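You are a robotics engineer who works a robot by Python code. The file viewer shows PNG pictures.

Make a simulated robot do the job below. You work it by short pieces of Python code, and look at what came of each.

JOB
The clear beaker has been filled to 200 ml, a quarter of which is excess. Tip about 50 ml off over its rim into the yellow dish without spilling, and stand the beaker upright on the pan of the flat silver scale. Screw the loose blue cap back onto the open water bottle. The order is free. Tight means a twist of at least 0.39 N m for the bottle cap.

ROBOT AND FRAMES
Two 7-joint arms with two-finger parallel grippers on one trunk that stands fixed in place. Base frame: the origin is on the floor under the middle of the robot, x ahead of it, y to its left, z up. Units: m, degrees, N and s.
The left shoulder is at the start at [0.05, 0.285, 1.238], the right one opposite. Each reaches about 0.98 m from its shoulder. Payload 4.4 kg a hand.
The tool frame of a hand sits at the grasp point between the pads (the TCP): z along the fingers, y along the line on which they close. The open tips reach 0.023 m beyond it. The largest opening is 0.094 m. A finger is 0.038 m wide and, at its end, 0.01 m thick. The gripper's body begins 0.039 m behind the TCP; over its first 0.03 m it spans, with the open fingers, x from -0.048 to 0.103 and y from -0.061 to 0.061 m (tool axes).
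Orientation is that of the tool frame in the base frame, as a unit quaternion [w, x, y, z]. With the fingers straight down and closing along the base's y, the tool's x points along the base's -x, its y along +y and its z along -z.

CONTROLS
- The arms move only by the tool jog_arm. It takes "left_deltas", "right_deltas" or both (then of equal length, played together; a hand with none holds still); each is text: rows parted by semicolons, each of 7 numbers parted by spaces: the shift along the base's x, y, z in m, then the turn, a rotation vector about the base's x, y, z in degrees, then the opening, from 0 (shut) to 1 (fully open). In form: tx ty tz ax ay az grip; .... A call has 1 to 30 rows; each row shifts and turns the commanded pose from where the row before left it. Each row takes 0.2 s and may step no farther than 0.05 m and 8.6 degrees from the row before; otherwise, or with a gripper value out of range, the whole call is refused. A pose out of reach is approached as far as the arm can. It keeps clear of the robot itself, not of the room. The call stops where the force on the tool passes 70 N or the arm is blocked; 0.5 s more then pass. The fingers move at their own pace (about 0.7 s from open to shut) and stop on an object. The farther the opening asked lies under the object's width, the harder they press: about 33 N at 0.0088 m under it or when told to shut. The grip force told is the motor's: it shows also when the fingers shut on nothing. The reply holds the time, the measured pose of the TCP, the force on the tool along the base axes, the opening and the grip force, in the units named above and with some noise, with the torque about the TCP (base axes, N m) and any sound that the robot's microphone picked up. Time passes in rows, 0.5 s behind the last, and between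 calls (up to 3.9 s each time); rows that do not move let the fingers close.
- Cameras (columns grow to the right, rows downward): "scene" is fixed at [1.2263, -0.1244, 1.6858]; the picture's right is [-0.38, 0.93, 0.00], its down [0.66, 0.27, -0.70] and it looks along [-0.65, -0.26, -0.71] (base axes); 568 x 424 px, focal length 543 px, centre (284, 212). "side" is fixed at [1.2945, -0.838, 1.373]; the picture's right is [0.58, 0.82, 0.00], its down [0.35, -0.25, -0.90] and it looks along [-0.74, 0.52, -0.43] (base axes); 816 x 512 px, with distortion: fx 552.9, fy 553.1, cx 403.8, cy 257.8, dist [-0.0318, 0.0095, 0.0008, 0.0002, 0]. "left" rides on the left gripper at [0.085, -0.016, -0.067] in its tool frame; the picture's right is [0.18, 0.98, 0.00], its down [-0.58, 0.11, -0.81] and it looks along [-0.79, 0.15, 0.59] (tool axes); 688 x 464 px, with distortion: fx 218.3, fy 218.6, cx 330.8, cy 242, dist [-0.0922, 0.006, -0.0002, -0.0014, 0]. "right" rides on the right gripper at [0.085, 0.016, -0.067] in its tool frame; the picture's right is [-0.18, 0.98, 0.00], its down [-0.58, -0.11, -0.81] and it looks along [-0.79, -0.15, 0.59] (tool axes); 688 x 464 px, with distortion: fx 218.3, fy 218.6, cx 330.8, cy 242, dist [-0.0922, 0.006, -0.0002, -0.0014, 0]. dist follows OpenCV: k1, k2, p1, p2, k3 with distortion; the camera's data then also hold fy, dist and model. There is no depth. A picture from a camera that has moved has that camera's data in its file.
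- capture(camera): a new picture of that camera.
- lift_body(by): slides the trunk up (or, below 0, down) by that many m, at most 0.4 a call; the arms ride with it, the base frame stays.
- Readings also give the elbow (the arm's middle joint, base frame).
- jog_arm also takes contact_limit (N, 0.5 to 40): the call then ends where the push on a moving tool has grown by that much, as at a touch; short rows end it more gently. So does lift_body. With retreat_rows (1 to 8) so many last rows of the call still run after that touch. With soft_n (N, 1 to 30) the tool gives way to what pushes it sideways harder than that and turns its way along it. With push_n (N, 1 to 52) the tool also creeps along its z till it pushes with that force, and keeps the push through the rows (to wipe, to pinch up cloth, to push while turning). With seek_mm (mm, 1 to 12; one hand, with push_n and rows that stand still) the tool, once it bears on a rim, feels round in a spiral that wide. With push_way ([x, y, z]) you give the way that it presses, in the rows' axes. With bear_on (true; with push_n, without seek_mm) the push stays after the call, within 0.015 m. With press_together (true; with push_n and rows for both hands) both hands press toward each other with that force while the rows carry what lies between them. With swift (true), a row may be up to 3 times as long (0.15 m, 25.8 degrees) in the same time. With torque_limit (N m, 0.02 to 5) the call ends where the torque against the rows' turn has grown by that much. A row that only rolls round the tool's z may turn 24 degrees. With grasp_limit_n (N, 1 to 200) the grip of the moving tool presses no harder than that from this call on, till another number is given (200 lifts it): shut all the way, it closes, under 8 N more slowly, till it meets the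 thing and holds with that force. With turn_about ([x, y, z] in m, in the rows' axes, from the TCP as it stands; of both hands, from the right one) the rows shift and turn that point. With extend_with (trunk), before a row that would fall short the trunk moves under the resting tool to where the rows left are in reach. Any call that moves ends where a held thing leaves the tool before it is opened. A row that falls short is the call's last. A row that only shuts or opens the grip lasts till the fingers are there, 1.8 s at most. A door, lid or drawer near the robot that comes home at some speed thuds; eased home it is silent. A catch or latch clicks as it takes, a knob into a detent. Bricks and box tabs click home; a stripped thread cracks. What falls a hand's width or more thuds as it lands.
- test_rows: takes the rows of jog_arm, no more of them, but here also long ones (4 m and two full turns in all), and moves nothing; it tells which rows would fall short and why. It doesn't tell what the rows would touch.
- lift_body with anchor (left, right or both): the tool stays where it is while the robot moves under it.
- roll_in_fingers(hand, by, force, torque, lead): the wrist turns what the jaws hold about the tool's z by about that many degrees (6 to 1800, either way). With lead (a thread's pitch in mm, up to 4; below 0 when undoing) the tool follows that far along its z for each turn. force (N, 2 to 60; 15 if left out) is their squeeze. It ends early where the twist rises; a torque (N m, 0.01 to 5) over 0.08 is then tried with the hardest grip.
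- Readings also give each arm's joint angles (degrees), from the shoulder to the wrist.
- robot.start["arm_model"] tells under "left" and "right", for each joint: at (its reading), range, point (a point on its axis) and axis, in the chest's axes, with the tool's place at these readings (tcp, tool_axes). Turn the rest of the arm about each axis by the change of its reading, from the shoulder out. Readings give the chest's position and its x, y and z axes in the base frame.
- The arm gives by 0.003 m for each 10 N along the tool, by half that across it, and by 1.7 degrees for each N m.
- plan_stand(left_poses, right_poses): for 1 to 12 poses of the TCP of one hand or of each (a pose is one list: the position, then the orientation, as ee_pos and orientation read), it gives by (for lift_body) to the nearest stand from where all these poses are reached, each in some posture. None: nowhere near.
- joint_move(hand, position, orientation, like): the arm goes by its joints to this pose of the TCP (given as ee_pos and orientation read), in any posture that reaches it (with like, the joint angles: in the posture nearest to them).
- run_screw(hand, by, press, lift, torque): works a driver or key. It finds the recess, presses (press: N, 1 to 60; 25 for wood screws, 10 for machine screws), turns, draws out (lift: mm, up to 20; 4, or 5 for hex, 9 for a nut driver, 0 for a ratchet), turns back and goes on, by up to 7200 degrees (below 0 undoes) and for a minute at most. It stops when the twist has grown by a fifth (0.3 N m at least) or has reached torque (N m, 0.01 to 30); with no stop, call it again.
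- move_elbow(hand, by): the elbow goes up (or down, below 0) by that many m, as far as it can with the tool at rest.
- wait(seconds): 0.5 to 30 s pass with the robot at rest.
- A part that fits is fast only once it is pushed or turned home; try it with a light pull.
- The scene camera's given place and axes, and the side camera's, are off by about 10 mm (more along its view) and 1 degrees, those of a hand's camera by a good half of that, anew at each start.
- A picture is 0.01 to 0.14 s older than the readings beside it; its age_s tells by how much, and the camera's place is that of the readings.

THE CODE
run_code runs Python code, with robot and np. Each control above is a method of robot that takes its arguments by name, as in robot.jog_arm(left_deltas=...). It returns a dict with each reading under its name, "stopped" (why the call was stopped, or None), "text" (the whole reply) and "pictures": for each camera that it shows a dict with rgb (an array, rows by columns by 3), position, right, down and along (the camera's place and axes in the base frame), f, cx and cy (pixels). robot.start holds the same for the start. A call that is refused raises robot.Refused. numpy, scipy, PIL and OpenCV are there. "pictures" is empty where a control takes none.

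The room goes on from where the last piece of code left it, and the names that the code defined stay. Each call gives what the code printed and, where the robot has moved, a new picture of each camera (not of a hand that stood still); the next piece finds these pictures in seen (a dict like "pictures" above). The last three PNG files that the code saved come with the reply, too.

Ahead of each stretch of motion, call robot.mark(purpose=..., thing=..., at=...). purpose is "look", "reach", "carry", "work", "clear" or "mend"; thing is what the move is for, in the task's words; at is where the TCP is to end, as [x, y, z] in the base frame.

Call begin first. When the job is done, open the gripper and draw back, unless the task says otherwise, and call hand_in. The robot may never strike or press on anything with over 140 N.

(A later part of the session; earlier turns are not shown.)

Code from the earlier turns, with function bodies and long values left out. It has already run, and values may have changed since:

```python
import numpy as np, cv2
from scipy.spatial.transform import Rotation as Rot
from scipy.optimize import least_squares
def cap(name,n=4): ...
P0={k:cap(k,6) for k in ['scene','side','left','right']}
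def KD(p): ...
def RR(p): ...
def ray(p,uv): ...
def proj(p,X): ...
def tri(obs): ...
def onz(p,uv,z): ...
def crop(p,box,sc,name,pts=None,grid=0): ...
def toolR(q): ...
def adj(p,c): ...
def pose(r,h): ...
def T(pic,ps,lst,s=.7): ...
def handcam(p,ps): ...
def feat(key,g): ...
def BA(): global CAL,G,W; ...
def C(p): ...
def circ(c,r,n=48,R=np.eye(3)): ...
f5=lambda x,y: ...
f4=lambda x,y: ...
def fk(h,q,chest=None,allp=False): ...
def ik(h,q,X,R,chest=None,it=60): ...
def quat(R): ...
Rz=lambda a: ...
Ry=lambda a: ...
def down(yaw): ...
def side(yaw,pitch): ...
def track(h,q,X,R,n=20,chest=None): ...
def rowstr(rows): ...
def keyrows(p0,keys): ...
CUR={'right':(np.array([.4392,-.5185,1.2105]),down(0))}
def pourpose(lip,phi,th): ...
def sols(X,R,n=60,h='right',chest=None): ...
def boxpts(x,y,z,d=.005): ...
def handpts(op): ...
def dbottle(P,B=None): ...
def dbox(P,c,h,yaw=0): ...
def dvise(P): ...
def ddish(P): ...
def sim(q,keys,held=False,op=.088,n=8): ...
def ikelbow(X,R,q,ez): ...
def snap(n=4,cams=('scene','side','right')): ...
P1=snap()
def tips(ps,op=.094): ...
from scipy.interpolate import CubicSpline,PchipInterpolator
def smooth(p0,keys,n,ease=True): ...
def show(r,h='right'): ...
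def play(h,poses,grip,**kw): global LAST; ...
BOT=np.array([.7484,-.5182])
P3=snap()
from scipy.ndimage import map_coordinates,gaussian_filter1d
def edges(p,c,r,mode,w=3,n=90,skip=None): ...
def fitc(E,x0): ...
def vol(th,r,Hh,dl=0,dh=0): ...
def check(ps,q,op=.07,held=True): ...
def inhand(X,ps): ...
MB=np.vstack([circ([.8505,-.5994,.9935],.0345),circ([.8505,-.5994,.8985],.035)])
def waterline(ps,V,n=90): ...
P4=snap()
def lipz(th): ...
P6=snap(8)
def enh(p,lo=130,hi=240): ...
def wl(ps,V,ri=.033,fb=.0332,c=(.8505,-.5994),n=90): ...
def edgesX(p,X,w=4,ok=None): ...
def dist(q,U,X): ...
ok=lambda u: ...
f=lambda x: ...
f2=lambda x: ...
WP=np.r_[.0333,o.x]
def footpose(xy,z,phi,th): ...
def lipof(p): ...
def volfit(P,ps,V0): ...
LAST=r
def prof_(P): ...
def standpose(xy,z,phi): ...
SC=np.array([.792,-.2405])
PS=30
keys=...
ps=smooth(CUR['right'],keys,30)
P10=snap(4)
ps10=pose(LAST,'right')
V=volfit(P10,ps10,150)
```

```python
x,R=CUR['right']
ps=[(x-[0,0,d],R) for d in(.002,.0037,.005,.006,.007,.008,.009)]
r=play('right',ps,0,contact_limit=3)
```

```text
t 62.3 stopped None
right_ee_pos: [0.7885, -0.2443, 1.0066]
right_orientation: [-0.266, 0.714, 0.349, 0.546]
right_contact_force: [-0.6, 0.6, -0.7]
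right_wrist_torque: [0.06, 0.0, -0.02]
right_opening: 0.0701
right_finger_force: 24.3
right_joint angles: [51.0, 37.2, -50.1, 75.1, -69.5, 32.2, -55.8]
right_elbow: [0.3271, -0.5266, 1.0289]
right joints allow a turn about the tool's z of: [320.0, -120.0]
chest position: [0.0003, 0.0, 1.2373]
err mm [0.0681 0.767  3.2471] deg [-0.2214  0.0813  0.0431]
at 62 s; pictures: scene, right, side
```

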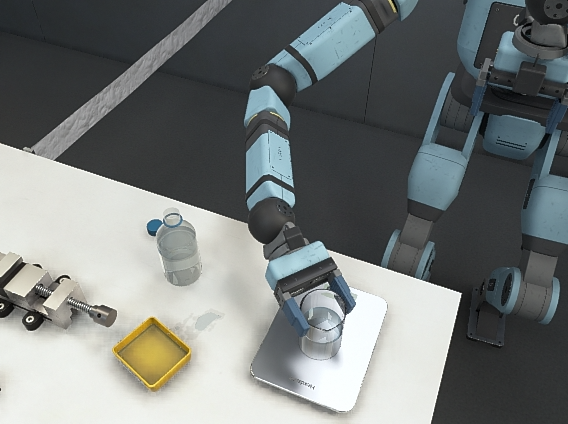

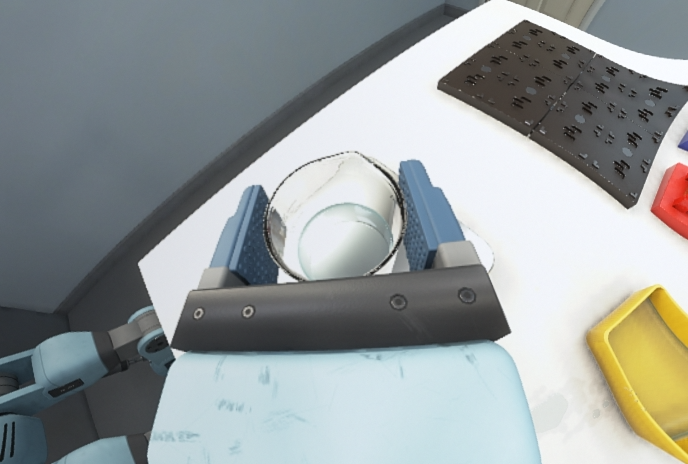

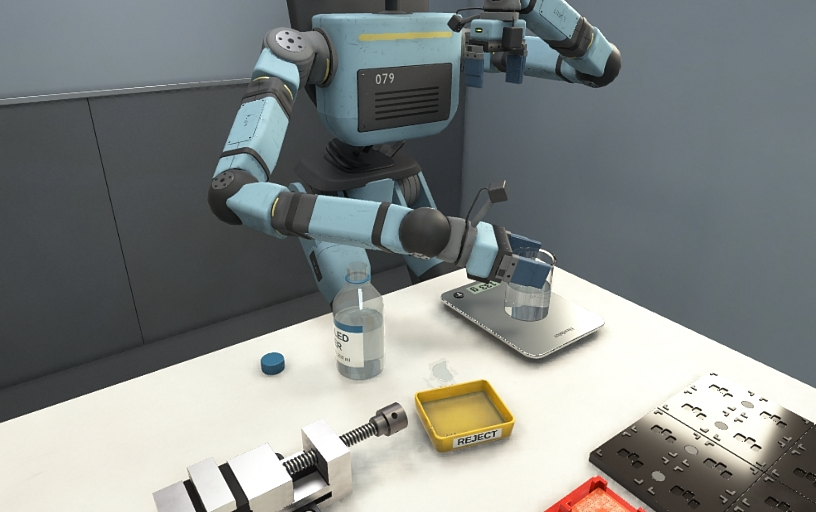

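```python
print(LAST['text'][:300],[k for k in LAST])
robot.mark(purpose='clear',thing='clear beaker',at=[.7885,-.2443,1.0066])
r=robot.jog_arm(right_deltas='0 0 0 0 0 0 0.85; 0 0 0 0 0 0 1');LAST=r;show(r)
P11=snap(6);ps11=pose(LAST,'right');P11['right']=handcam(P11['right'],ps11)
V=volfit(P11,ps11,150)
crop(enh(P11['side'],40),(455,235,565,330),10,'a.png',None,10)
crop(enh(P11['scene'],60),(275,270,375,370),10,'b.png',None,10)
```

```text
t: 62.3
left_ee_pos: [0.5071, -0.0642, 1.2409]
left_orientation: [0.0, -0.001, 1.0, 0.0]
left_contact_force: [1.2, 0.5, 0.4]
left_wrist_torque: [0.02, 0.03, 0.04]
left_opening: 0.094
left_finger_force: 0.0
left_joint angles: [88.3, 4.0, -64.7, 91.9, 89.0, -115.3, 87.4]
left_elbow: [0.472, 0.293, 1.2 ['stopped', 'text', 't', 'left_ee_pos', 'left_orientation', 'left_contact_force', 'left_wrist_torque', 'left_opening', 'left_finger_force', 'left_joint angles', 'left_elbow', 'right_ee_pos', 'right_orientation', 'right_contact_force', 'right_wrist_torque', 'right_opening', 'right_finger_force', 'right_joint angles', 'right_elbow', "right joints allow a turn about the tool's z of", 'trunk travel left (down, up)', 'chest position', 'chest axes', 'pictures']
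t 63.3 stopped None
right_ee_pos: [0.7885, -0.2444, 1.005]
right_orientation: [-0.266, 0.714, 0.348, 0.547]
right_contact_force: [0.5, 0.7, -0.1]
right_mean force: [-0.1, -0.05, 0.19]
right_wrist_torque: [-0.02, -0.01, -0.01]
right_opening: 0.0939
right_finger_force: 0.1
right_joint angles: [50.9, 37.2, -50.2, 75.0, -69.5, 32.2, -55.8]
right_elbow: [0.3252, -0.5246, 1.0274]
right joints allow a turn about the tool's z of: [320.0, -120.0]
chest position: [0.0002, 0.0, 1.2373]
tilt 0.31262152081335715 V 158.50977274147425 0.29382027225076857 lip, foot [[ 0.8244 -0.2209  1.0119]
 [ 0.8223 -0.2226  0.9169]]
at 63 s; pictures: scene, right, side, a.png, b.png
```

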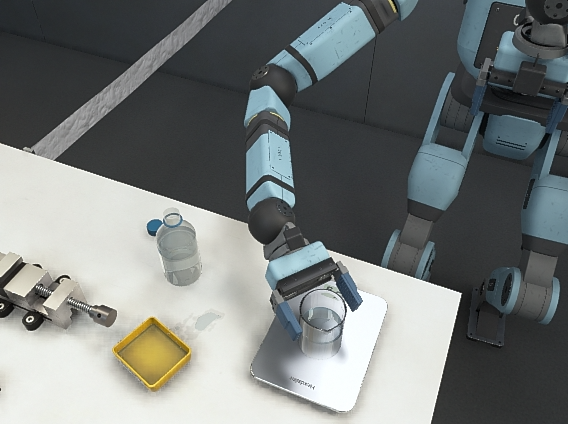

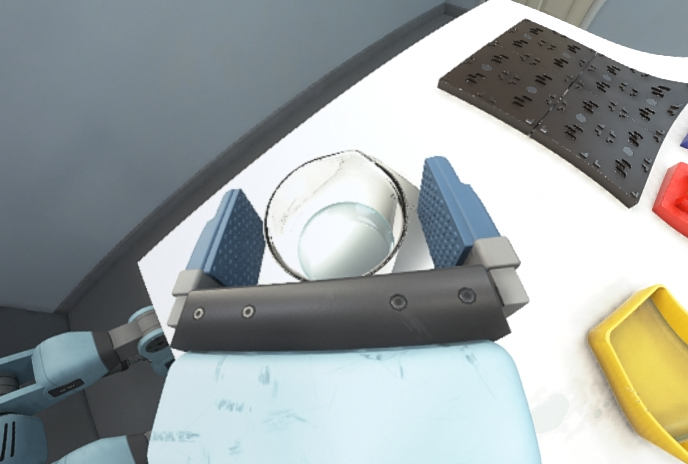

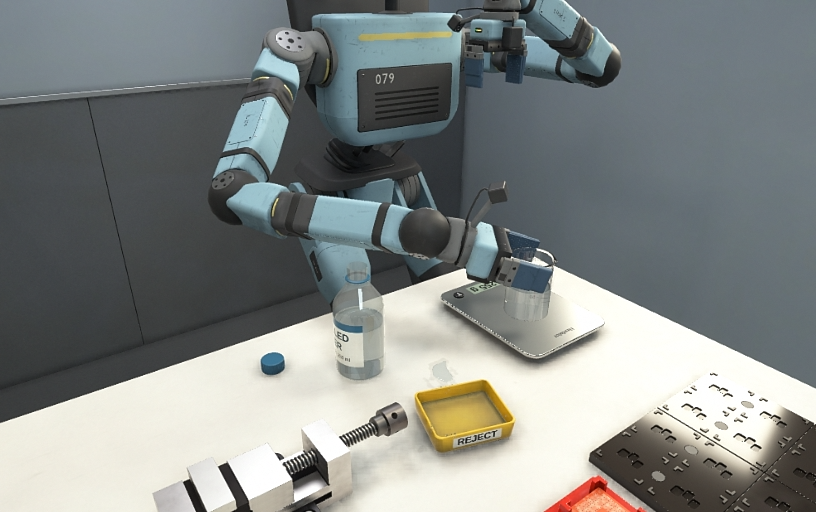

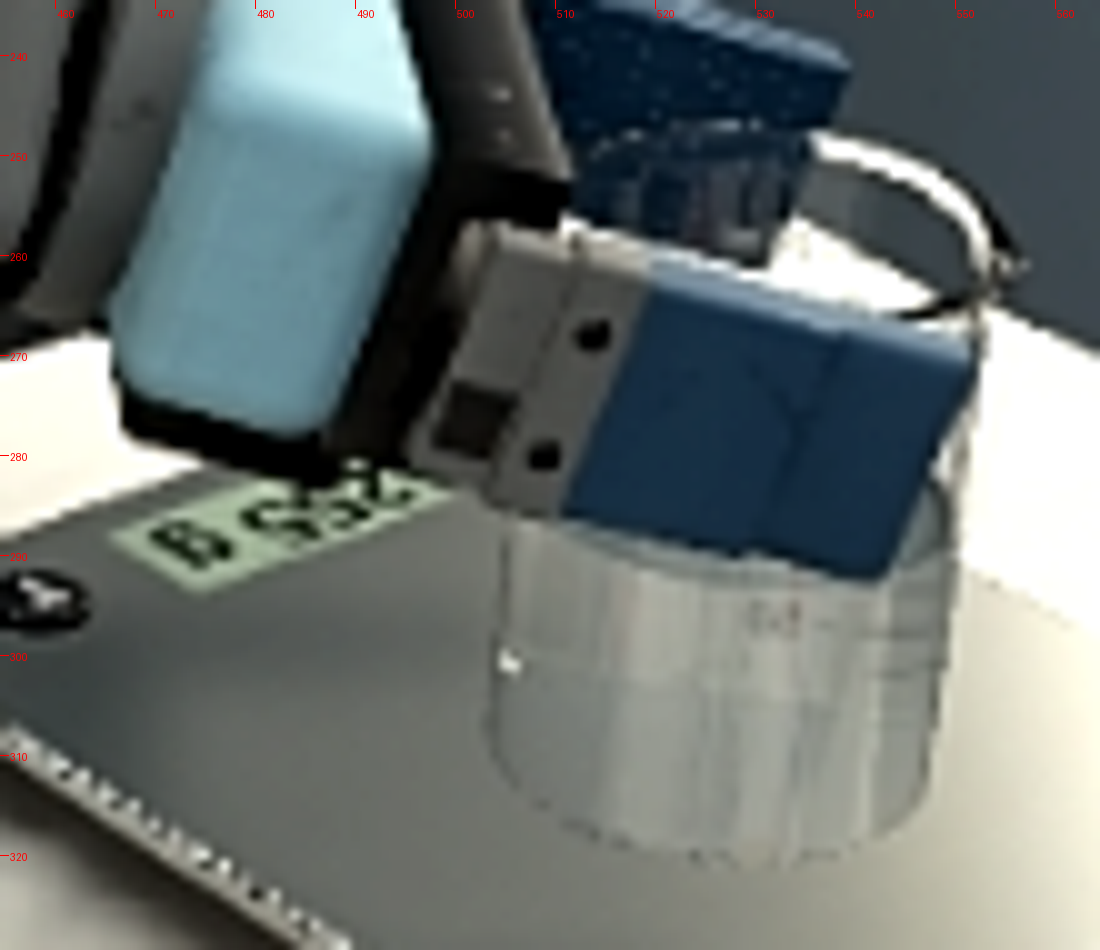

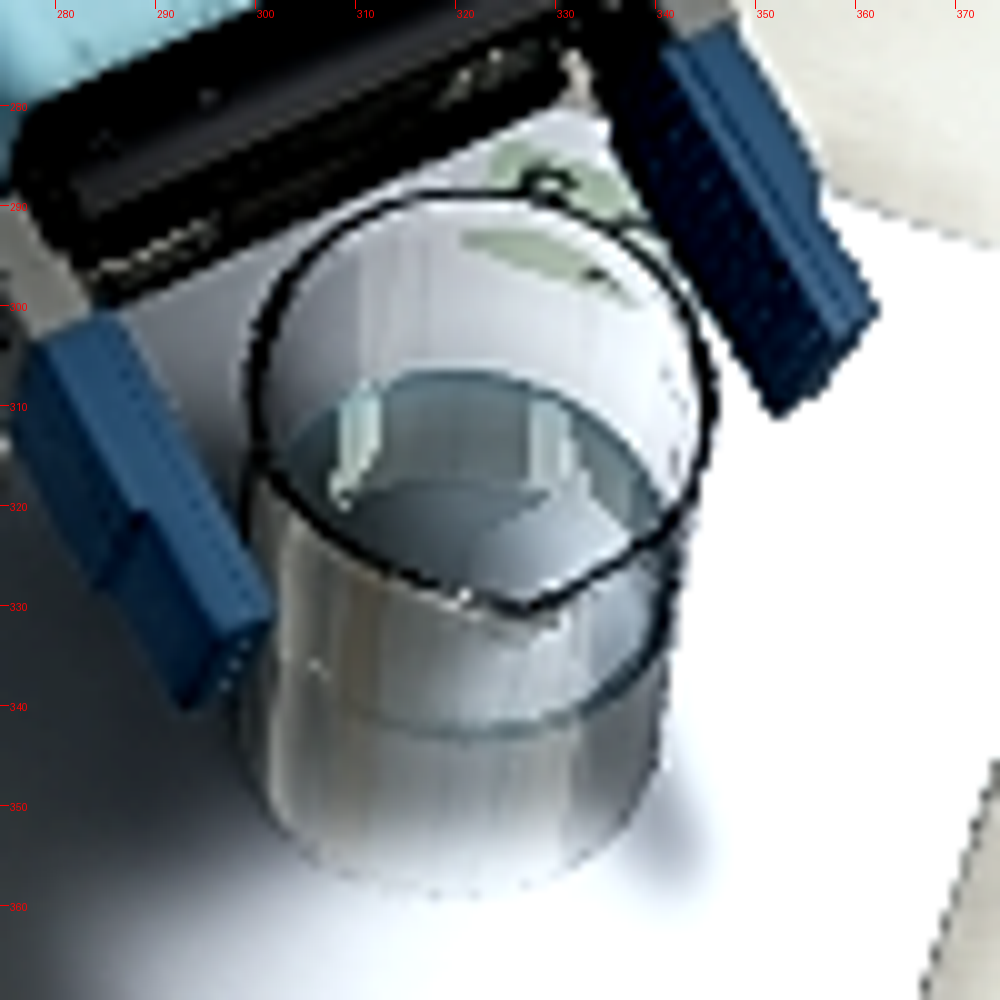

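```python
def fb_scene(p,c,zr,fb0):
    c=np.array(c,float)
    for _ in range(3):
        Er=edges(p,[*c,zr],.0346,'dark',n=120,skip=0)
        X=np.array([onz(Er[0],u,zr) for u in Er[1]]);a=np.degrees(np.arctan2(X[:,1]-c[1],X[:,0]-c[0]));m=np.abs((a-SP+180)%360-180)>35
        o=least_squares(lambda x:dist(Er[0],Er[1][m],circ([x[0],x[1],zr],x[2],360)),[*c,.0346],loss='cauchy',f_scale=.4,x_scale=.001);c=o.x[:2]
        Ew=edges(p,[*c,zr-fb0],.0335,'edge',n=120,w=2)
        o2=least_squares(lambda x:dist(*Ew,circ([*c,zr-x[0]],x[1],360)),[fb0,.0335],loss='cauchy',f_scale=.3,x_scale=.001);fb0=o2.x[0]
    print(o.x,o2.x*1000,np.median(abs(o2.fun)));return fb0
SP=0;f0=fb_scene(P0['scene'],[.85,-.6],.993,.033);f1=fb_scene(P1['scene'],[.85,-.6],.993,.033);h0=fb_scene(P3['right'],[.8505,-.5994],.993,.033)
SP=30;f2=fb_scene(P11['scene'],[.792,-.24],1.013,.046);h1=fb_scene(P11['right'],[.792,-.24],1.013,.046)
print((f2-(f0+f1)/2)*np.pi*.0335**2*1e6,(h1-h0)*np.pi*.0335**2*1e6)
```

```text
[ 0.8501 -0.6     0.0346] [32.3317 33.3836] 0.16008825485672393
[ 0.8501 -0.6     0.0345] [32.3392 33.3726] 0.16202524813080998
[ 0.8511 -0.5989  0.0345] [32.8728 32.8871] 0.41900484941674027
[ 0.7942 -0.2387  0.0343] [45.6183 33.1596] 0.22683598248700604
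[ 0.7929 -0.2392  0.034 ] [45.898  32.7319] 0.20733962316473017
46.830649786403896 45.92230365754934
at 63 s; pictures: none, as the robot has not moved
```

```python
CUR['right']=(np.array([.7885,-.2446,1.0045]),CUR['right'][1])
x,R=CUR['right'];CAP=np.array([.6802,-.6185]);CY=-28
back=-Rz(52)@[1,0,0]
keys=[(x+back*.025+[0,0,.05],R),(np.array([.72,-.36,1.13]),side(62,48)),(np.array([.68,-.52,1.135]),Rz(40)@side(70,85)),(np.array([CAP[0],CAP[1],1.06]),down(CY-5)),(np.array([*CAP,.965]),down(CY))]
ps=smooth(CUR['right'],keys,30);check(ps,LAST['right_joint angles'],.094,False)
print([round(float(np.min(np.maximum(np.hypot(*((handpts(.094)@R_.T+x_)[:,:2]-[.793,-.239]).T)-.036,(handpts(.094)@R_.T+x_)[:,2]-1.014))),3) for x_,R_ in ps[:10]])
print(robot.test_rows(right_deltas=rowstr(keyrows(CUR['right'],[(x,R,1) for x,R in ps])))['text'])
```

```text
[ 0.788 -0.245  1.007] step 3 0.0 tilt 0 [ 51.  37. -50.  75. -69.  32. -56.] [ 77.  83. 236.]
[ 0.786 -0.248  1.015] step 8 0.0 tilt 0 [ 51.  38. -50.  76. -70.  32. -55.] [ 80.  85. 237.]
[ 0.783 -0.252  1.027] step 13 0.0 tilt 0 [ 52.  39. -50.  77. -70.  32. -53.] [ 81.  88. 238.]
[ 0.778 -0.257  1.041] step 17 0.0 tilt 0 [ 53.  41. -51.  79. -70.  33. -51.] [ 83.  89. 239.]
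[ 0.772 -0.265  1.056] step 17 0.0 tilt 0 [ 53.  42. -51.  81. -70.  33. -49.] [ 86.  87. 241.]
[ 0.765 -0.276  1.07 ] step 19 1.5 tilt 1 [ 55.  45. -51.  82. -71.  34. -47.] [ 91.  88. 244.]
[ 0.757 -0.289  1.086] step 22 4.1 tilt 5 [ 58.  47. -53.  84. -73.  38. -42.] [100.  94. 247.]
[ 0.747 -0.305  1.101] step 24 6.5 tilt 12 [ 62.  49. -56.  85. -74.  45. -38.] [106. 109. 252.]
[ 0.737 -0.323  1.115] step 25 8.1 tilt 20 [ 66.  51. -58.  84. -76.  54. -36.] [110. 128. 256.]
[ 0.727 -0.342  1.126] step 24 8.4 tilt 28 [ 70.  52. -60.  83. -77.  63. -36.] [113. 147. 253.]
[ 0.719 -0.363  1.13 ] step 22 7.1 tilt 34 [ 73.  53. -61.  82. -78.  69. -39.] [107. 158. 245.]
[ 0.711 -0.384  1.131] step 23 7.4 tilt 39 [ 74.  54. -63.  81. -79.  75. -44.] [100. 165. 237.]
[ 0.703 -0.407  1.133] step 24 8.8 tilt 45 [ 76.  54. -64.  80. -80.  81. -51.] [ 87. 173. 230.]
[ 0.696 -0.431  1.133] step 25 9.6 tilt 52 [ 78.  55. -66.  79. -82.  87. -59.] [ 73. 180. 225.]
[ 0.689 -0.455  1.134] step 25 9.9 tilt 58 [ 80.  55. -67.  77. -85.  92. -68.] [ 61. 185. 221.]
[ 0.684 -0.479  1.135] step 24 9.5 tilt 64 [ 82.  55. -69.  76. -87.  97. -77.] [ 53. 188. 218.]
[ 0.681 -0.502  1.135] step 23 8.5 tilt 68 [ 83.  56. -71.  74. -90. 100. -86.] [ 50. 190. 215.]
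[ 0.68  -0.524  1.135] step 22 7.2 tilt 70 [ 84.  56. -72.  72. -92. 102. -95.] [ 48. 190. 211.]
[ 0.68  -0.548  1.129] step 25 7.7 tilt 72 [  85.   56.  -73.   70.  -94.  102. -105.] [ 43. 186. 206.]
[ 0.68  -0.573  1.117] step 28 8.6 tilt 73 [  84.   57.  -74.   68.  -96.  101. -117.] [ 35. 179. 199.]
[ 0.68  -0.595  1.102] step 27 8.1 tilt 74 [  83.   58.  -74.   67.  -97.   99. -127.] [ 33. 170. 192.]
[ 0.68  -0.61   1.084] step 23 6.6 tilt 75 [  82.   59.  -75.   65.  -97.   96. -136.] [ 41. 160. 182.]
[ 0.68  -0.618  1.067] step 19 4.3 tilt 75 [  80.   59.  -75.   65.  -97.   94. -141.] [ 44. 148. 174.]
[ 0.68  -0.618  1.05 ] step 17 2.2 tilt 75 [  79.   59.  -75.   65.  -97.   92. -143.] [ 36. 134. 168.]
[ 0.68  -0.618  1.029] step 20 1.6 tilt 75 [  78.   59.  -76.   64.  -97.   90. -145.] [ 29. 118. 162.]
[ 0.68  -0.618  1.009] step 21 1.1 tilt 75 [  76.   58.  -76.   64.  -97.   88. -146.] [ 29. 102. 159.]
[ 0.68  -0.618  0.991] step 18 0.7 tilt 75 [  75.   58.  -77.   63.  -97.   87. -147.] [ 29.  90. 155.]
[ 0.68  -0.618  0.977] step 14 0.3 tilt 75 [  74.   58.  -77.   63.  -97.   85. -148.] [ 26.  81. 149.]
[ 0.68  -0.618  0.968] step 9 0.1 tilt 75 [  73.   58.  -77.   62.  -97.   84. -148.] [ 24.  76. 146.]
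[ 0.68  -0.618  0.965] step 3 0.0 tilt 75 [  73.   57.  -77.   62.  -97.   84. -148.] [ 24.  74. 145.]
[0.009, 0.011, 0.011, 0.011, 0.018, 0.031, 0.045, 0.059, 0.072, 0.086]
every row is in reach
at 63 s; pictures: scene, side
```

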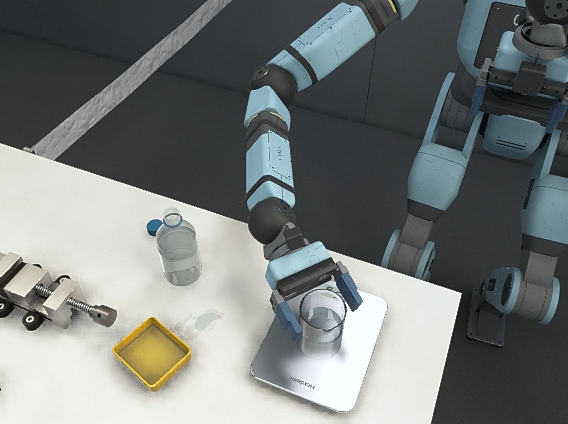

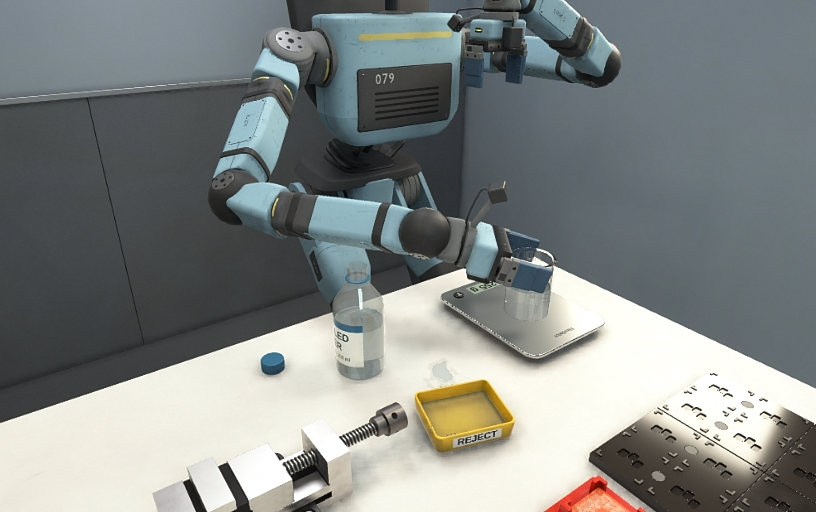

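```python
def smooth(p0,keys,n,ease=1.,w=.3):
    K=[p0]+list(keys);X=np.array([k[0] for k in K],float);R0=p0[1]
    V=np.array([Rot.from_matrix(k[1]@R0.T).as_rotvec() for k in K])
    d=np.r_[0,np.cumsum(np.sqrt((np.diff(X,axis=0)**2).sum(1)+w*w*(np.diff(V,axis=0)**2).sum(1))+1e-6)];d/=d[-1]
    f=PchipInterpolator(d,np.c_[X,V]);t=np.linspace(0,1,n+1)[1:];s=ease*t*t*(3-2*t)+(1-ease)*t
    return [(v[:3],Rot.from_rotvec(v[3:]).as_matrix()@R0) for v in f(s)]
keys[-1]=(np.array([*CAP,.955]),down(CY))
pa=smooth(CUR['right'],keys[:1],4,.7);pb=smooth(keys[0],keys[1:],26,.7)
st=np.array(keyrows(keys[0],pb));mx=np.linalg.norm(st[:,:3],axis=1).max(),np.linalg.norm(st[:,3:6],axis=1).max()
cl=min(dbottle(handpts(.094)@R_.T+x_) for x_,R_ in pb);print(mx,cl);assert mx[0]<.05 and mx[1]<8.6 and cl>.02
robot.mark(purpose='clear',thing='clear beaker',at=list(map(float,keys[0][0])))
r=play('right',pa,1);assert r['stopped'] is None
robot.mark(purpose='reach',thing='blue cap',at=[.6802,-.6185,.924])
r=play('right',pb,np.clip(np.linspace(1.15,.4,26),.56,1))
P12=snap(4);ps12=pose(LAST,'right');P12['right']=handcam(P12['right'],ps12)
MC=np.vstack([circ([*CAP,.9143],.0155,32),circ([*CAP,.898],.0155,32)])
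crop(P12['right'],(250,110,430,260),6,'a.png',proj(C(P12['right']),MC),10)
crop(P12['side'],(225,280,345,390),9,'b.png',proj(C(P12['side']),np.vstack([MC,tips(ps12,LAST['right_opening'])])),10)
crop(P12['side'],(435,235,615,365),6,'c.png',None,10)
```

```text
(np.float64(0.02633777467319486), np.float64(8.981565390975058)) 0.023610347675809815
Traceback (most recent call last):
  File "code36", line 11, in <module>
    cl=min(dbottle(handpts(.094)@R_.T+x_) for x_,R_ in pb);print(mx,cl);assert mx[0]<.05 and mx[1]<8.6 and cl>.02
                                                                               ^^^^^^^^^^^^^^^^^^^^^^^^^^^^^^^^^^
AssertionError
at 63 s; pictures: none, as the robot has not moved
```

```python
pb=smooth(keys[0],keys[1:],28,.7)
st=np.array(keyrows(keys[0],pb));mx=np.linalg.norm(st[:,:3],axis=1).max(),np.linalg.norm(st[:,3:6],axis=1).max()
print(mx);assert mx[0]<.05 and mx[1]<8.6
robot.mark(purpose='clear',thing='clear beaker',at=list(map(float,keys[0][0])))
r=play('right',pa,1);assert r['stopped'] is None
robot.mark(purpose='reach',thing='blue cap',at=[.6802,-.6185,.924])
r=play('right',pb,np.clip(np.linspace(1.15,.4,28),.56,1))
P12=snap(4);ps12=pose(LAST,'right');P12['right']=handcam(P12['right'],ps12)
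MC=np.vstack([circ([*CAP,.9143],.0155,32),circ([*CAP,.898],.0155,32)])
crop(P12['right'],(250,110,430,260),6,'a.png',proj(C(P12['right']),MC),10)
crop(P12['side'],(225,280,345,390),9,'b.png',proj(C(P12['side']),np.vstack([MC,tips(ps12,LAST['right_opening'])])),10)
crop(P12['side'],(435,235,615,365),6,'c.png',None,10)
```

```text
(np.float64(0.024443717499522573), np.float64(8.354027573062988))
t 64.5 stopped None
right_ee_pos: [0.7732, -0.2622, 1.0551]
right_orientation: [-0.267, 0.714, 0.349, 0.545]
right_contact_force: [0.0, 0.2, -1.0]
right_wrist_torque: [0.03, 0.0, 0.01]
right_opening: 0.0939
right_finger_force: 0.1
right_joint angles: [53.6, 42.2, -50.9, 80.8, -70.8, 33.0, -48.9]
right_elbow: [0.3186, -0.5548, 1.0579]
right joints allow a turn about the tool's z of: [310.0, -120.0]
chest position: [0.0001, 0.0001, 1.2372]
err mm [0.0915 2.1003 0.6   ] deg [-0.1796  0.2029  0.1364]
t 70.6 stopped None
right_ee_pos: [0.6804, -0.6172, 0.9558]
right_orientation: [-0.002, 0.244, 0.97, 0.0]
right_contact_force: [-0.6, 0.3, 0.2]
right_wrist_torque: [-0.03, 0.02, -0.01]
right_opening: 0.053
right_finger_force: 0.1
right_joint angles: [71.4, 57.1, -76.2, 62.2, -97.8, 83.8, -147.4]
right_elbow: [0.2822, -0.6283, 1.1647]
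right joints allow a turn about the tool's z of: [320.0, -20.0]
chest position: [0.0004, 0.0001, 1.2378]
err mm [0.2 1.3 0.8] deg [ 0.0554  0.2223 -0.2392]
at 71 s; pictures: scene, right, side, a.png, b.png, c.png
```

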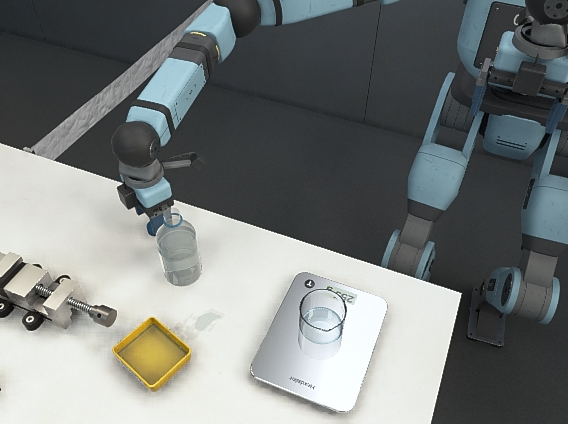

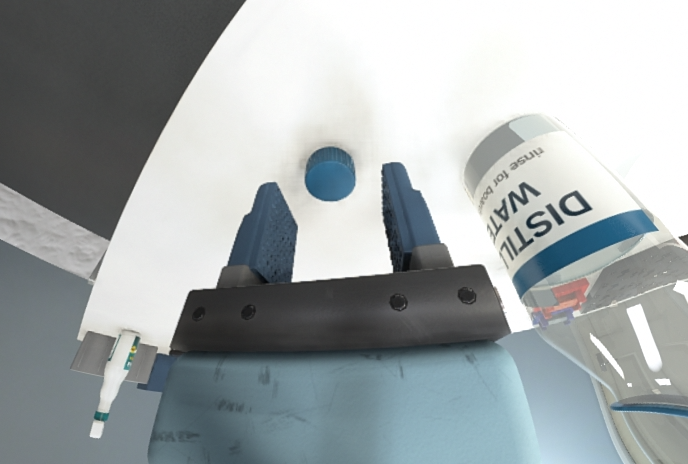

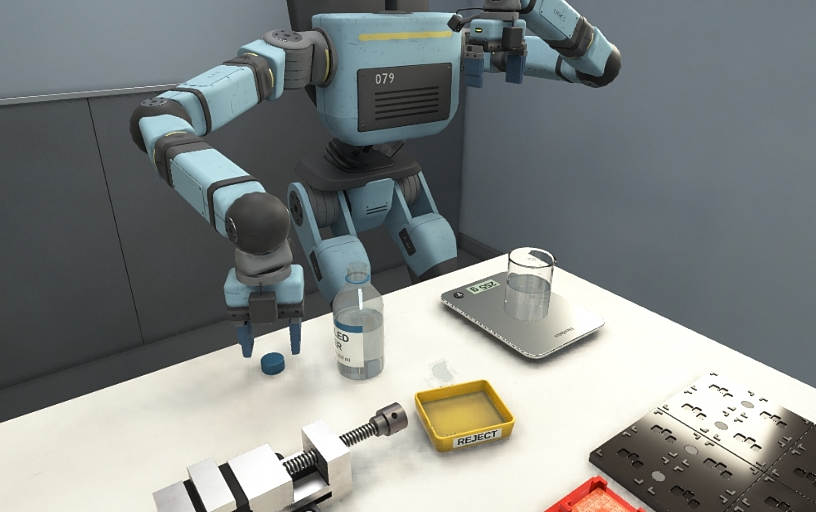

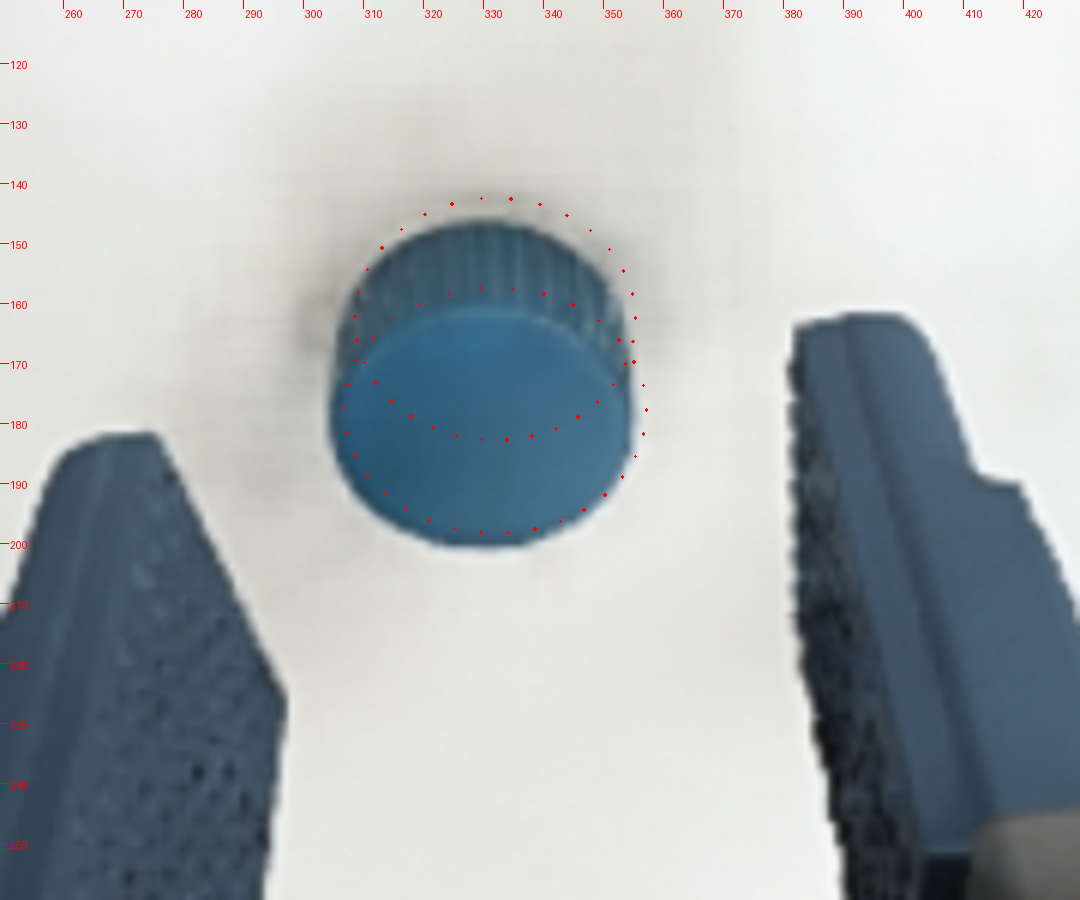

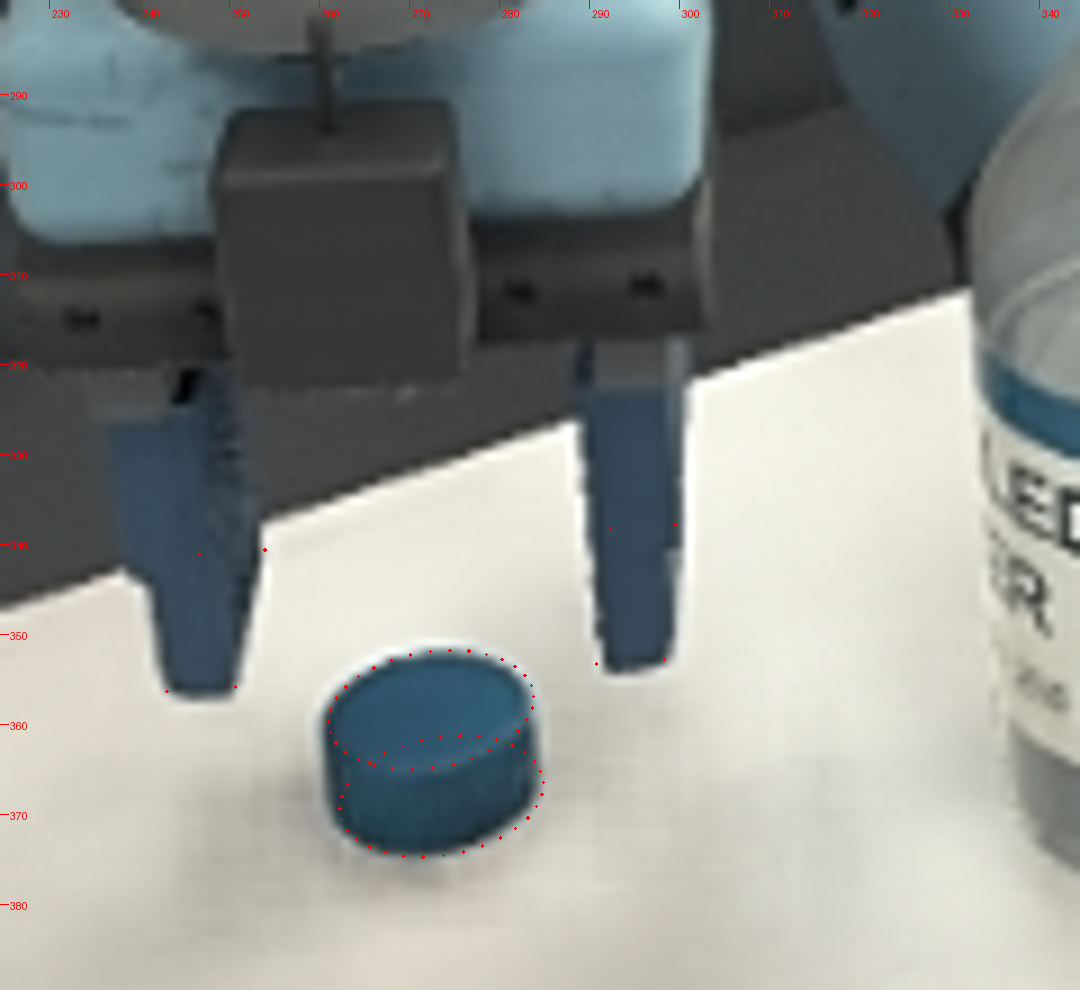

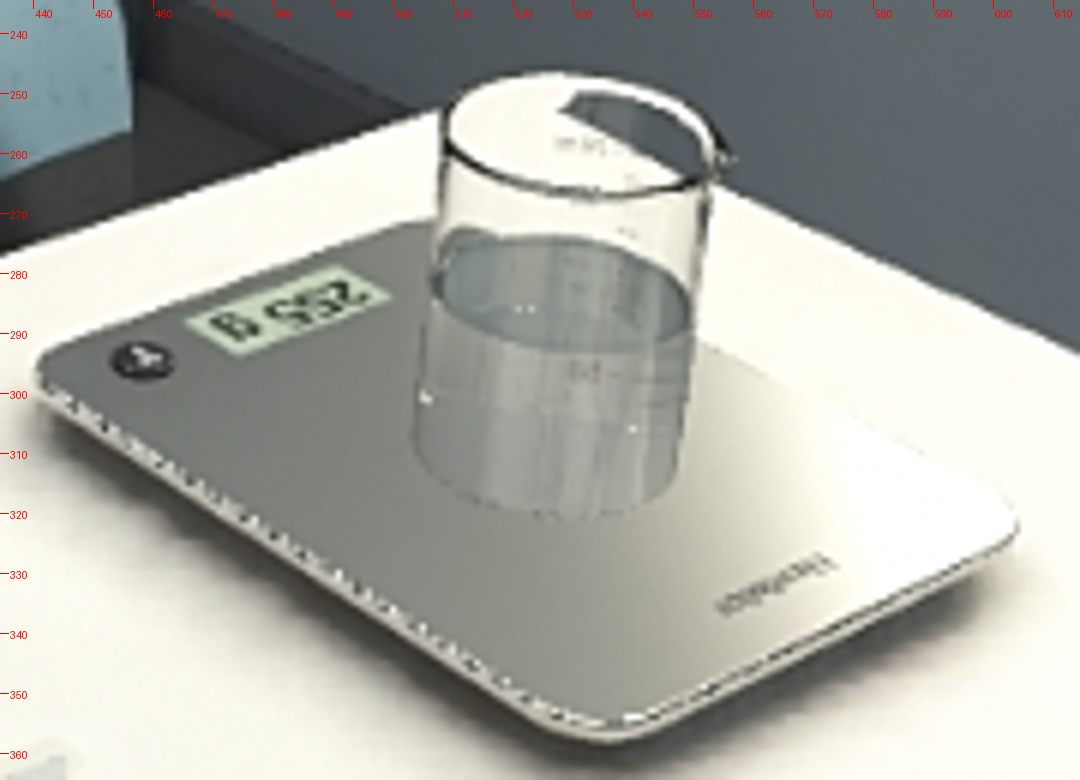

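```python
from scipy.spatial import ConvexHull
def hullpts(q,c,r,h,R=np.eye(3)):
    U=proj(q,np.vstack([circ(c,r,90,R),circ(np.array(c)-h*R[:,2],r,90,R)]));return U,ConvexHull(U)
def bluesil(q,c,r,h,w=6):
    U,Hh=hullpts(q,c,r,h);m=U.mean(0);im=q['rgb'].astype(float)[...,0];out=[]
    for a in np.linspace(0,2*np.pi,60,endpoint=False):
        d=np.array([np.cos(a),np.sin(a)]);E=Hh.equations;den=E[:,:2]@d;t=(-(E[:,:2]@m+E[:,2])/den)[den>1e-6].min()
        s=np.arange(t-w,t+w,.1);Q=m+s[:,None]*d;v=map_coordinates(im,[Q[:,1],Q[:,0]],order=3);out.append(Q[np.gradient(gaussian_filter1d(v,3)).argmax()])
    return np.array(out)
def silres(q,Q,c,r,h):
    E=hullpts(q,c,r,h)[1].equations;return (Q@E[:,:2].T+E[:,2]).max(1)
c0=[*CAP,.9143]
SS={n:(C(p),bluesil(C(p),c0,.0155,.016,w)) for n,p,w in[('h',P12['right'],6),('s',P12['side'],3),('h4',P4['right'],4),('h6',P6['right'],4)]}
for use in(['h','s'],['h','s','h4','h6']):
    o=least_squares(lambda x:np.concatenate([silres(*SS[n],x[:3],x[3],x[4]) for n in use]),[*c0,.0155,.016],loss='cauchy',f_scale=.5,x_scale=.001);print(o.x,np.median(abs(o.fun)),'tool',ps12[1].T@(o.x[:3]-ps12[0]))
```

```text
[ 0.6807 -0.6206  0.9147  0.0158  0.0149] 0.28548776228076544 tool [-0.002  -0.0028  0.0411]
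[ 0.6806 -0.6205  0.9149  0.0157  0.015 ] 0.30946732586679104 tool [-0.0019 -0.0028  0.0409]
at 71 s; pictures: none, as the robot has not moved
```

```python
CUR['right']=(CUR['right'][0]+[.0002,.0012,.0007],CUR['right'][1])
cX=np.array([.6806,-.6201,.9252]);cR=down(CY)
ps=smooth(CUR['right'],[(cX,cR)],5)
r=play('right',ps+[ps[-1]]*2,[.54,.52,.5,.48,.46,.46,0],grasp_limit_n=200)
P13=snap(4);ps13=pose(LAST,'right');P13['right']=handcam(P13['right'],ps13)
MC=np.vstack([circ([ps13[0][0],ps13[0][1],.9148],.0158,32),circ([ps13[0][0],ps13[0][1],.8998],.0158,32)])
crop(P13['right'],(270,140,410,260),8,'a.png',proj(C(P13['right']),MC),10)
crop(P13['side'],(235,320,315,390),12,'b.png',None,10)
```

```text
t 72.7 stopped None
right_ee_pos: [0.6804, -0.6212, 0.9231]
right_orientation: [-0.002, 0.241, 0.971, 0.0]
right_contact_force: [0.2, -0.7, -0.5]
right_mean force: [-0.25, 0.07, 0.0]
right_wrist_torque: [0.02, 0.01, 0.0]
right_opening: 0.0307
right_finger_force: 33.1
right_joint angles: [70.4, 56.1, -78.6, 59.7, -96.7, 80.4, -149.2]
right_elbow: [0.286, -0.6245, 1.1578]
right joints allow a turn about the tool's z of: [320.0, -20.0]
chest position: [0.0004, 0.0001, 1.2375]
err mm [-0.2 -1.1 -2.1] deg [0.0554 0.2223 0.122 ]
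at 73 s; pictures: scene, right, side, a.png, b.png
```

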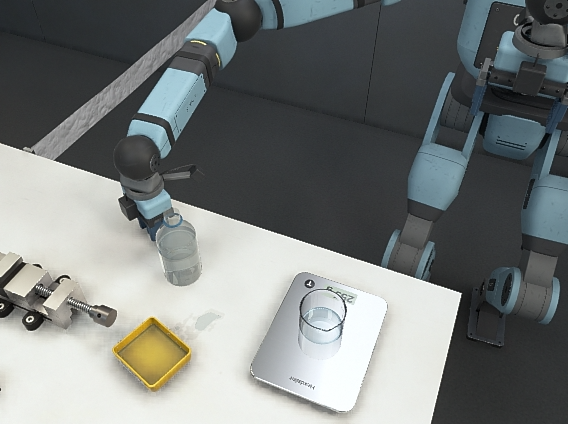

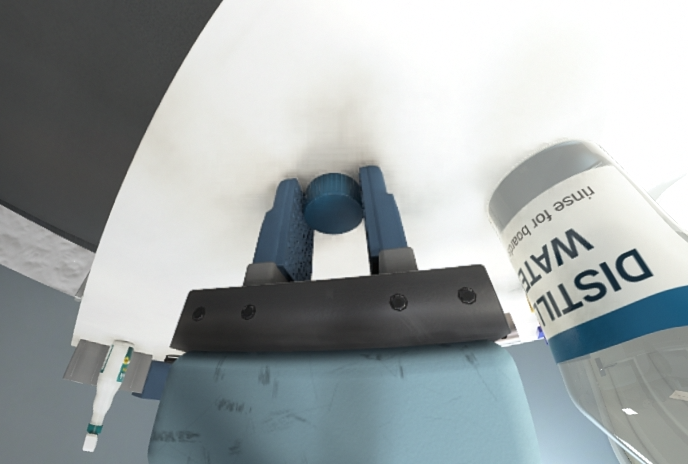

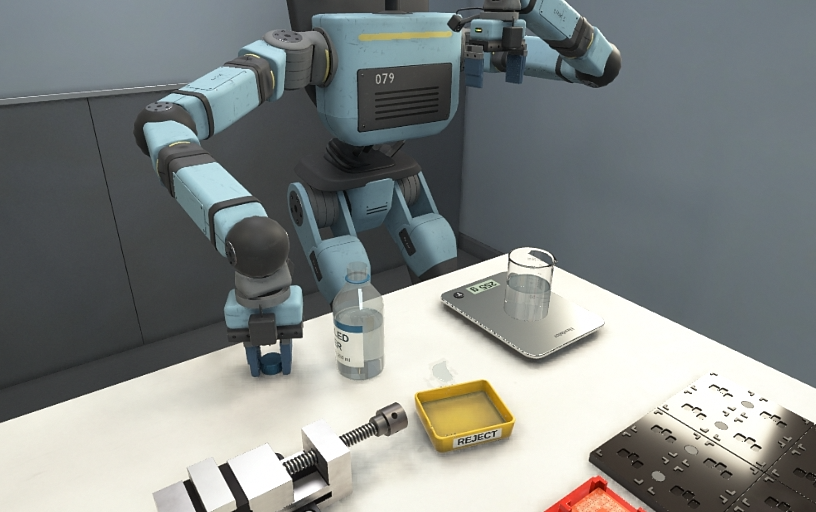

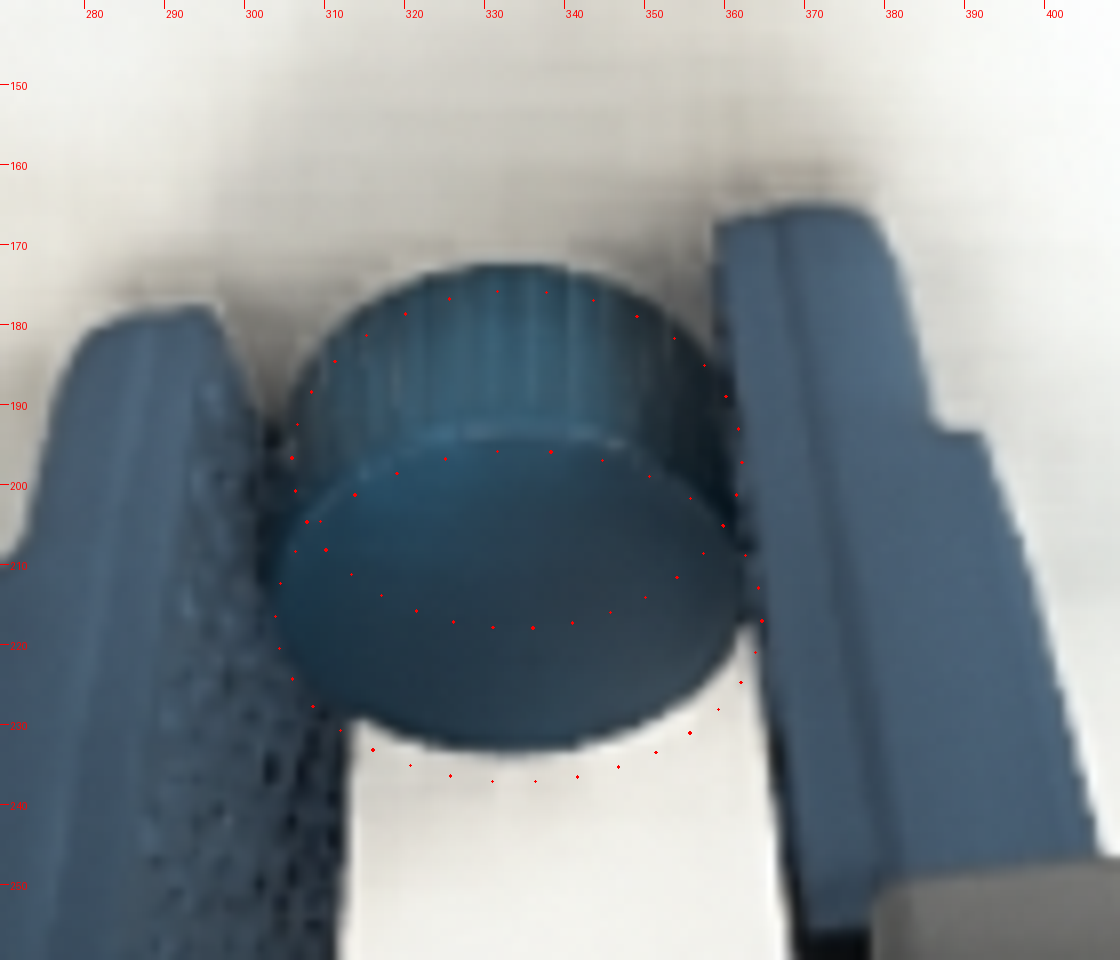

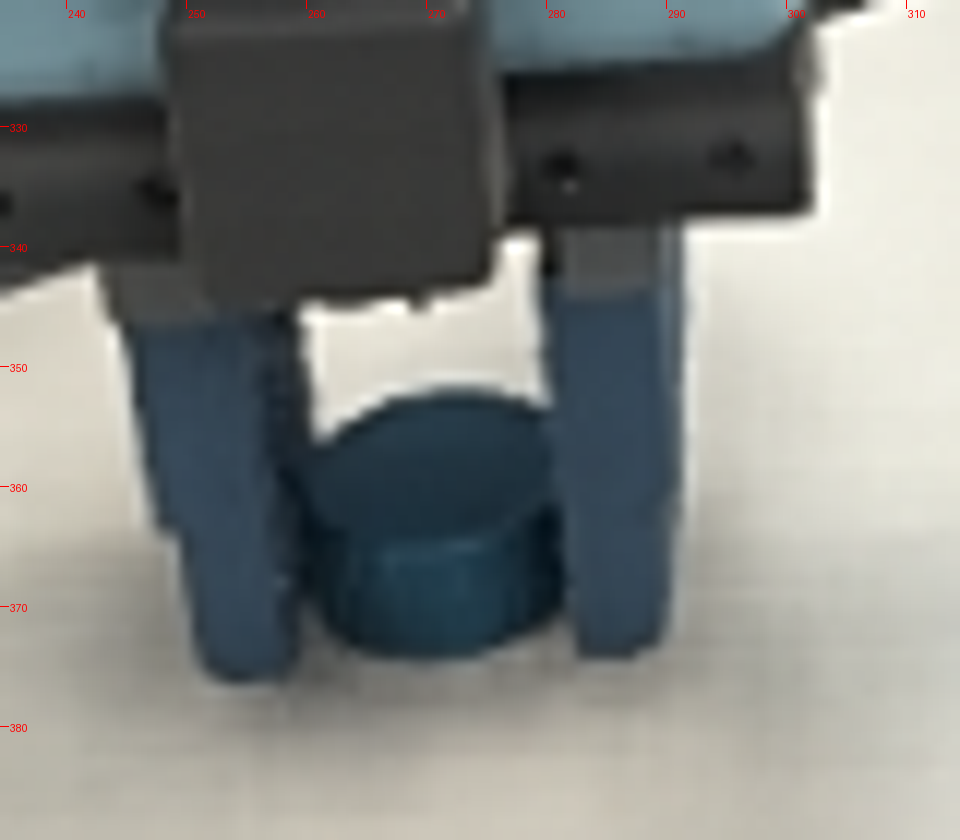

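```python
CY2=-18
hov=np.array([BOT[0],BOT[1],1.094])
keys=[(cX+[0,0,.11],down(CY+2)),(np.array([.70,-.59,1.10]),down(CY+5)),(np.array([.738,-.533,1.108]),down(CY2-1)),(hov,down(CY2))]
ps=smooth(CUR['right'],keys,15)
print([round(float(dbottle(handpts(.031)@R_.T+x_)),3) for x_,R_ in ps])
robot.mark(purpose='carry',thing='blue cap',at=[float(BOT[0]),float(BOT[1]),1.072])
r=play('right',ps,0)
P14=snap(6);ps14=pose(LAST,'right');P14['right']=handcam(P14['right'],ps14)
MN=np.vstack([circ([*BOT,1.057],.0125,32),circ([*BOT,1.04],.016,32),np.vstack([circ([0,0,.010],.0157,32),circ([0,0,.025],.0157,32)])@ps14[1].T+ps14[0]])
crop(P14['right'],(270,120,410,250),8,'a.png',proj(C(P14['right']),MN),10)
crop(P14['side'],(320,220,400,300),12,'b.png',proj(C(P14['side']),np.vstack([MN,tips(ps14,.0315)])),10)
crop(P14['scene'],(135,170,205,240),14,'c.png',proj(C(P14['scene']),np.vstack([MN,tips(ps14,.0315)])),10)
```

```text
[0.036, 0.036, 0.036, 0.037, 0.047, 0.053, 0.059, 0.063, 0.047, 0.031, 0.023, 0.023, 0.02, 0.012, 0.01]
t 76.2 stopped None
right_ee_pos: [0.7497, -0.5178, 1.0925]
right_orientation: [-0.001, 0.156, 0.988, 0.001]
right_contact_force: [0.0, -0.1, 0.6]
right_wrist_torque: [-0.02, 0.01, 0.0]
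right_opening: 0.0307
right_finger_force: 33.0
right_joint angles: [84.6, 46.0, -76.0, 57.8, -98.4, 96.5, -151.3]
right_elbow: [0.3562, -0.5742, 1.2147]
right joints allow a turn about the tool's z of: [320.0, -20.0]
chest position: [0.0004, 0.0002, 1.2375]
err mm [ 1.3  0.4 -1.5] deg [0.1311 0.0952 0.0547]
at 76 s; pictures: scene, right, side, a.png, b.png, c.png
```

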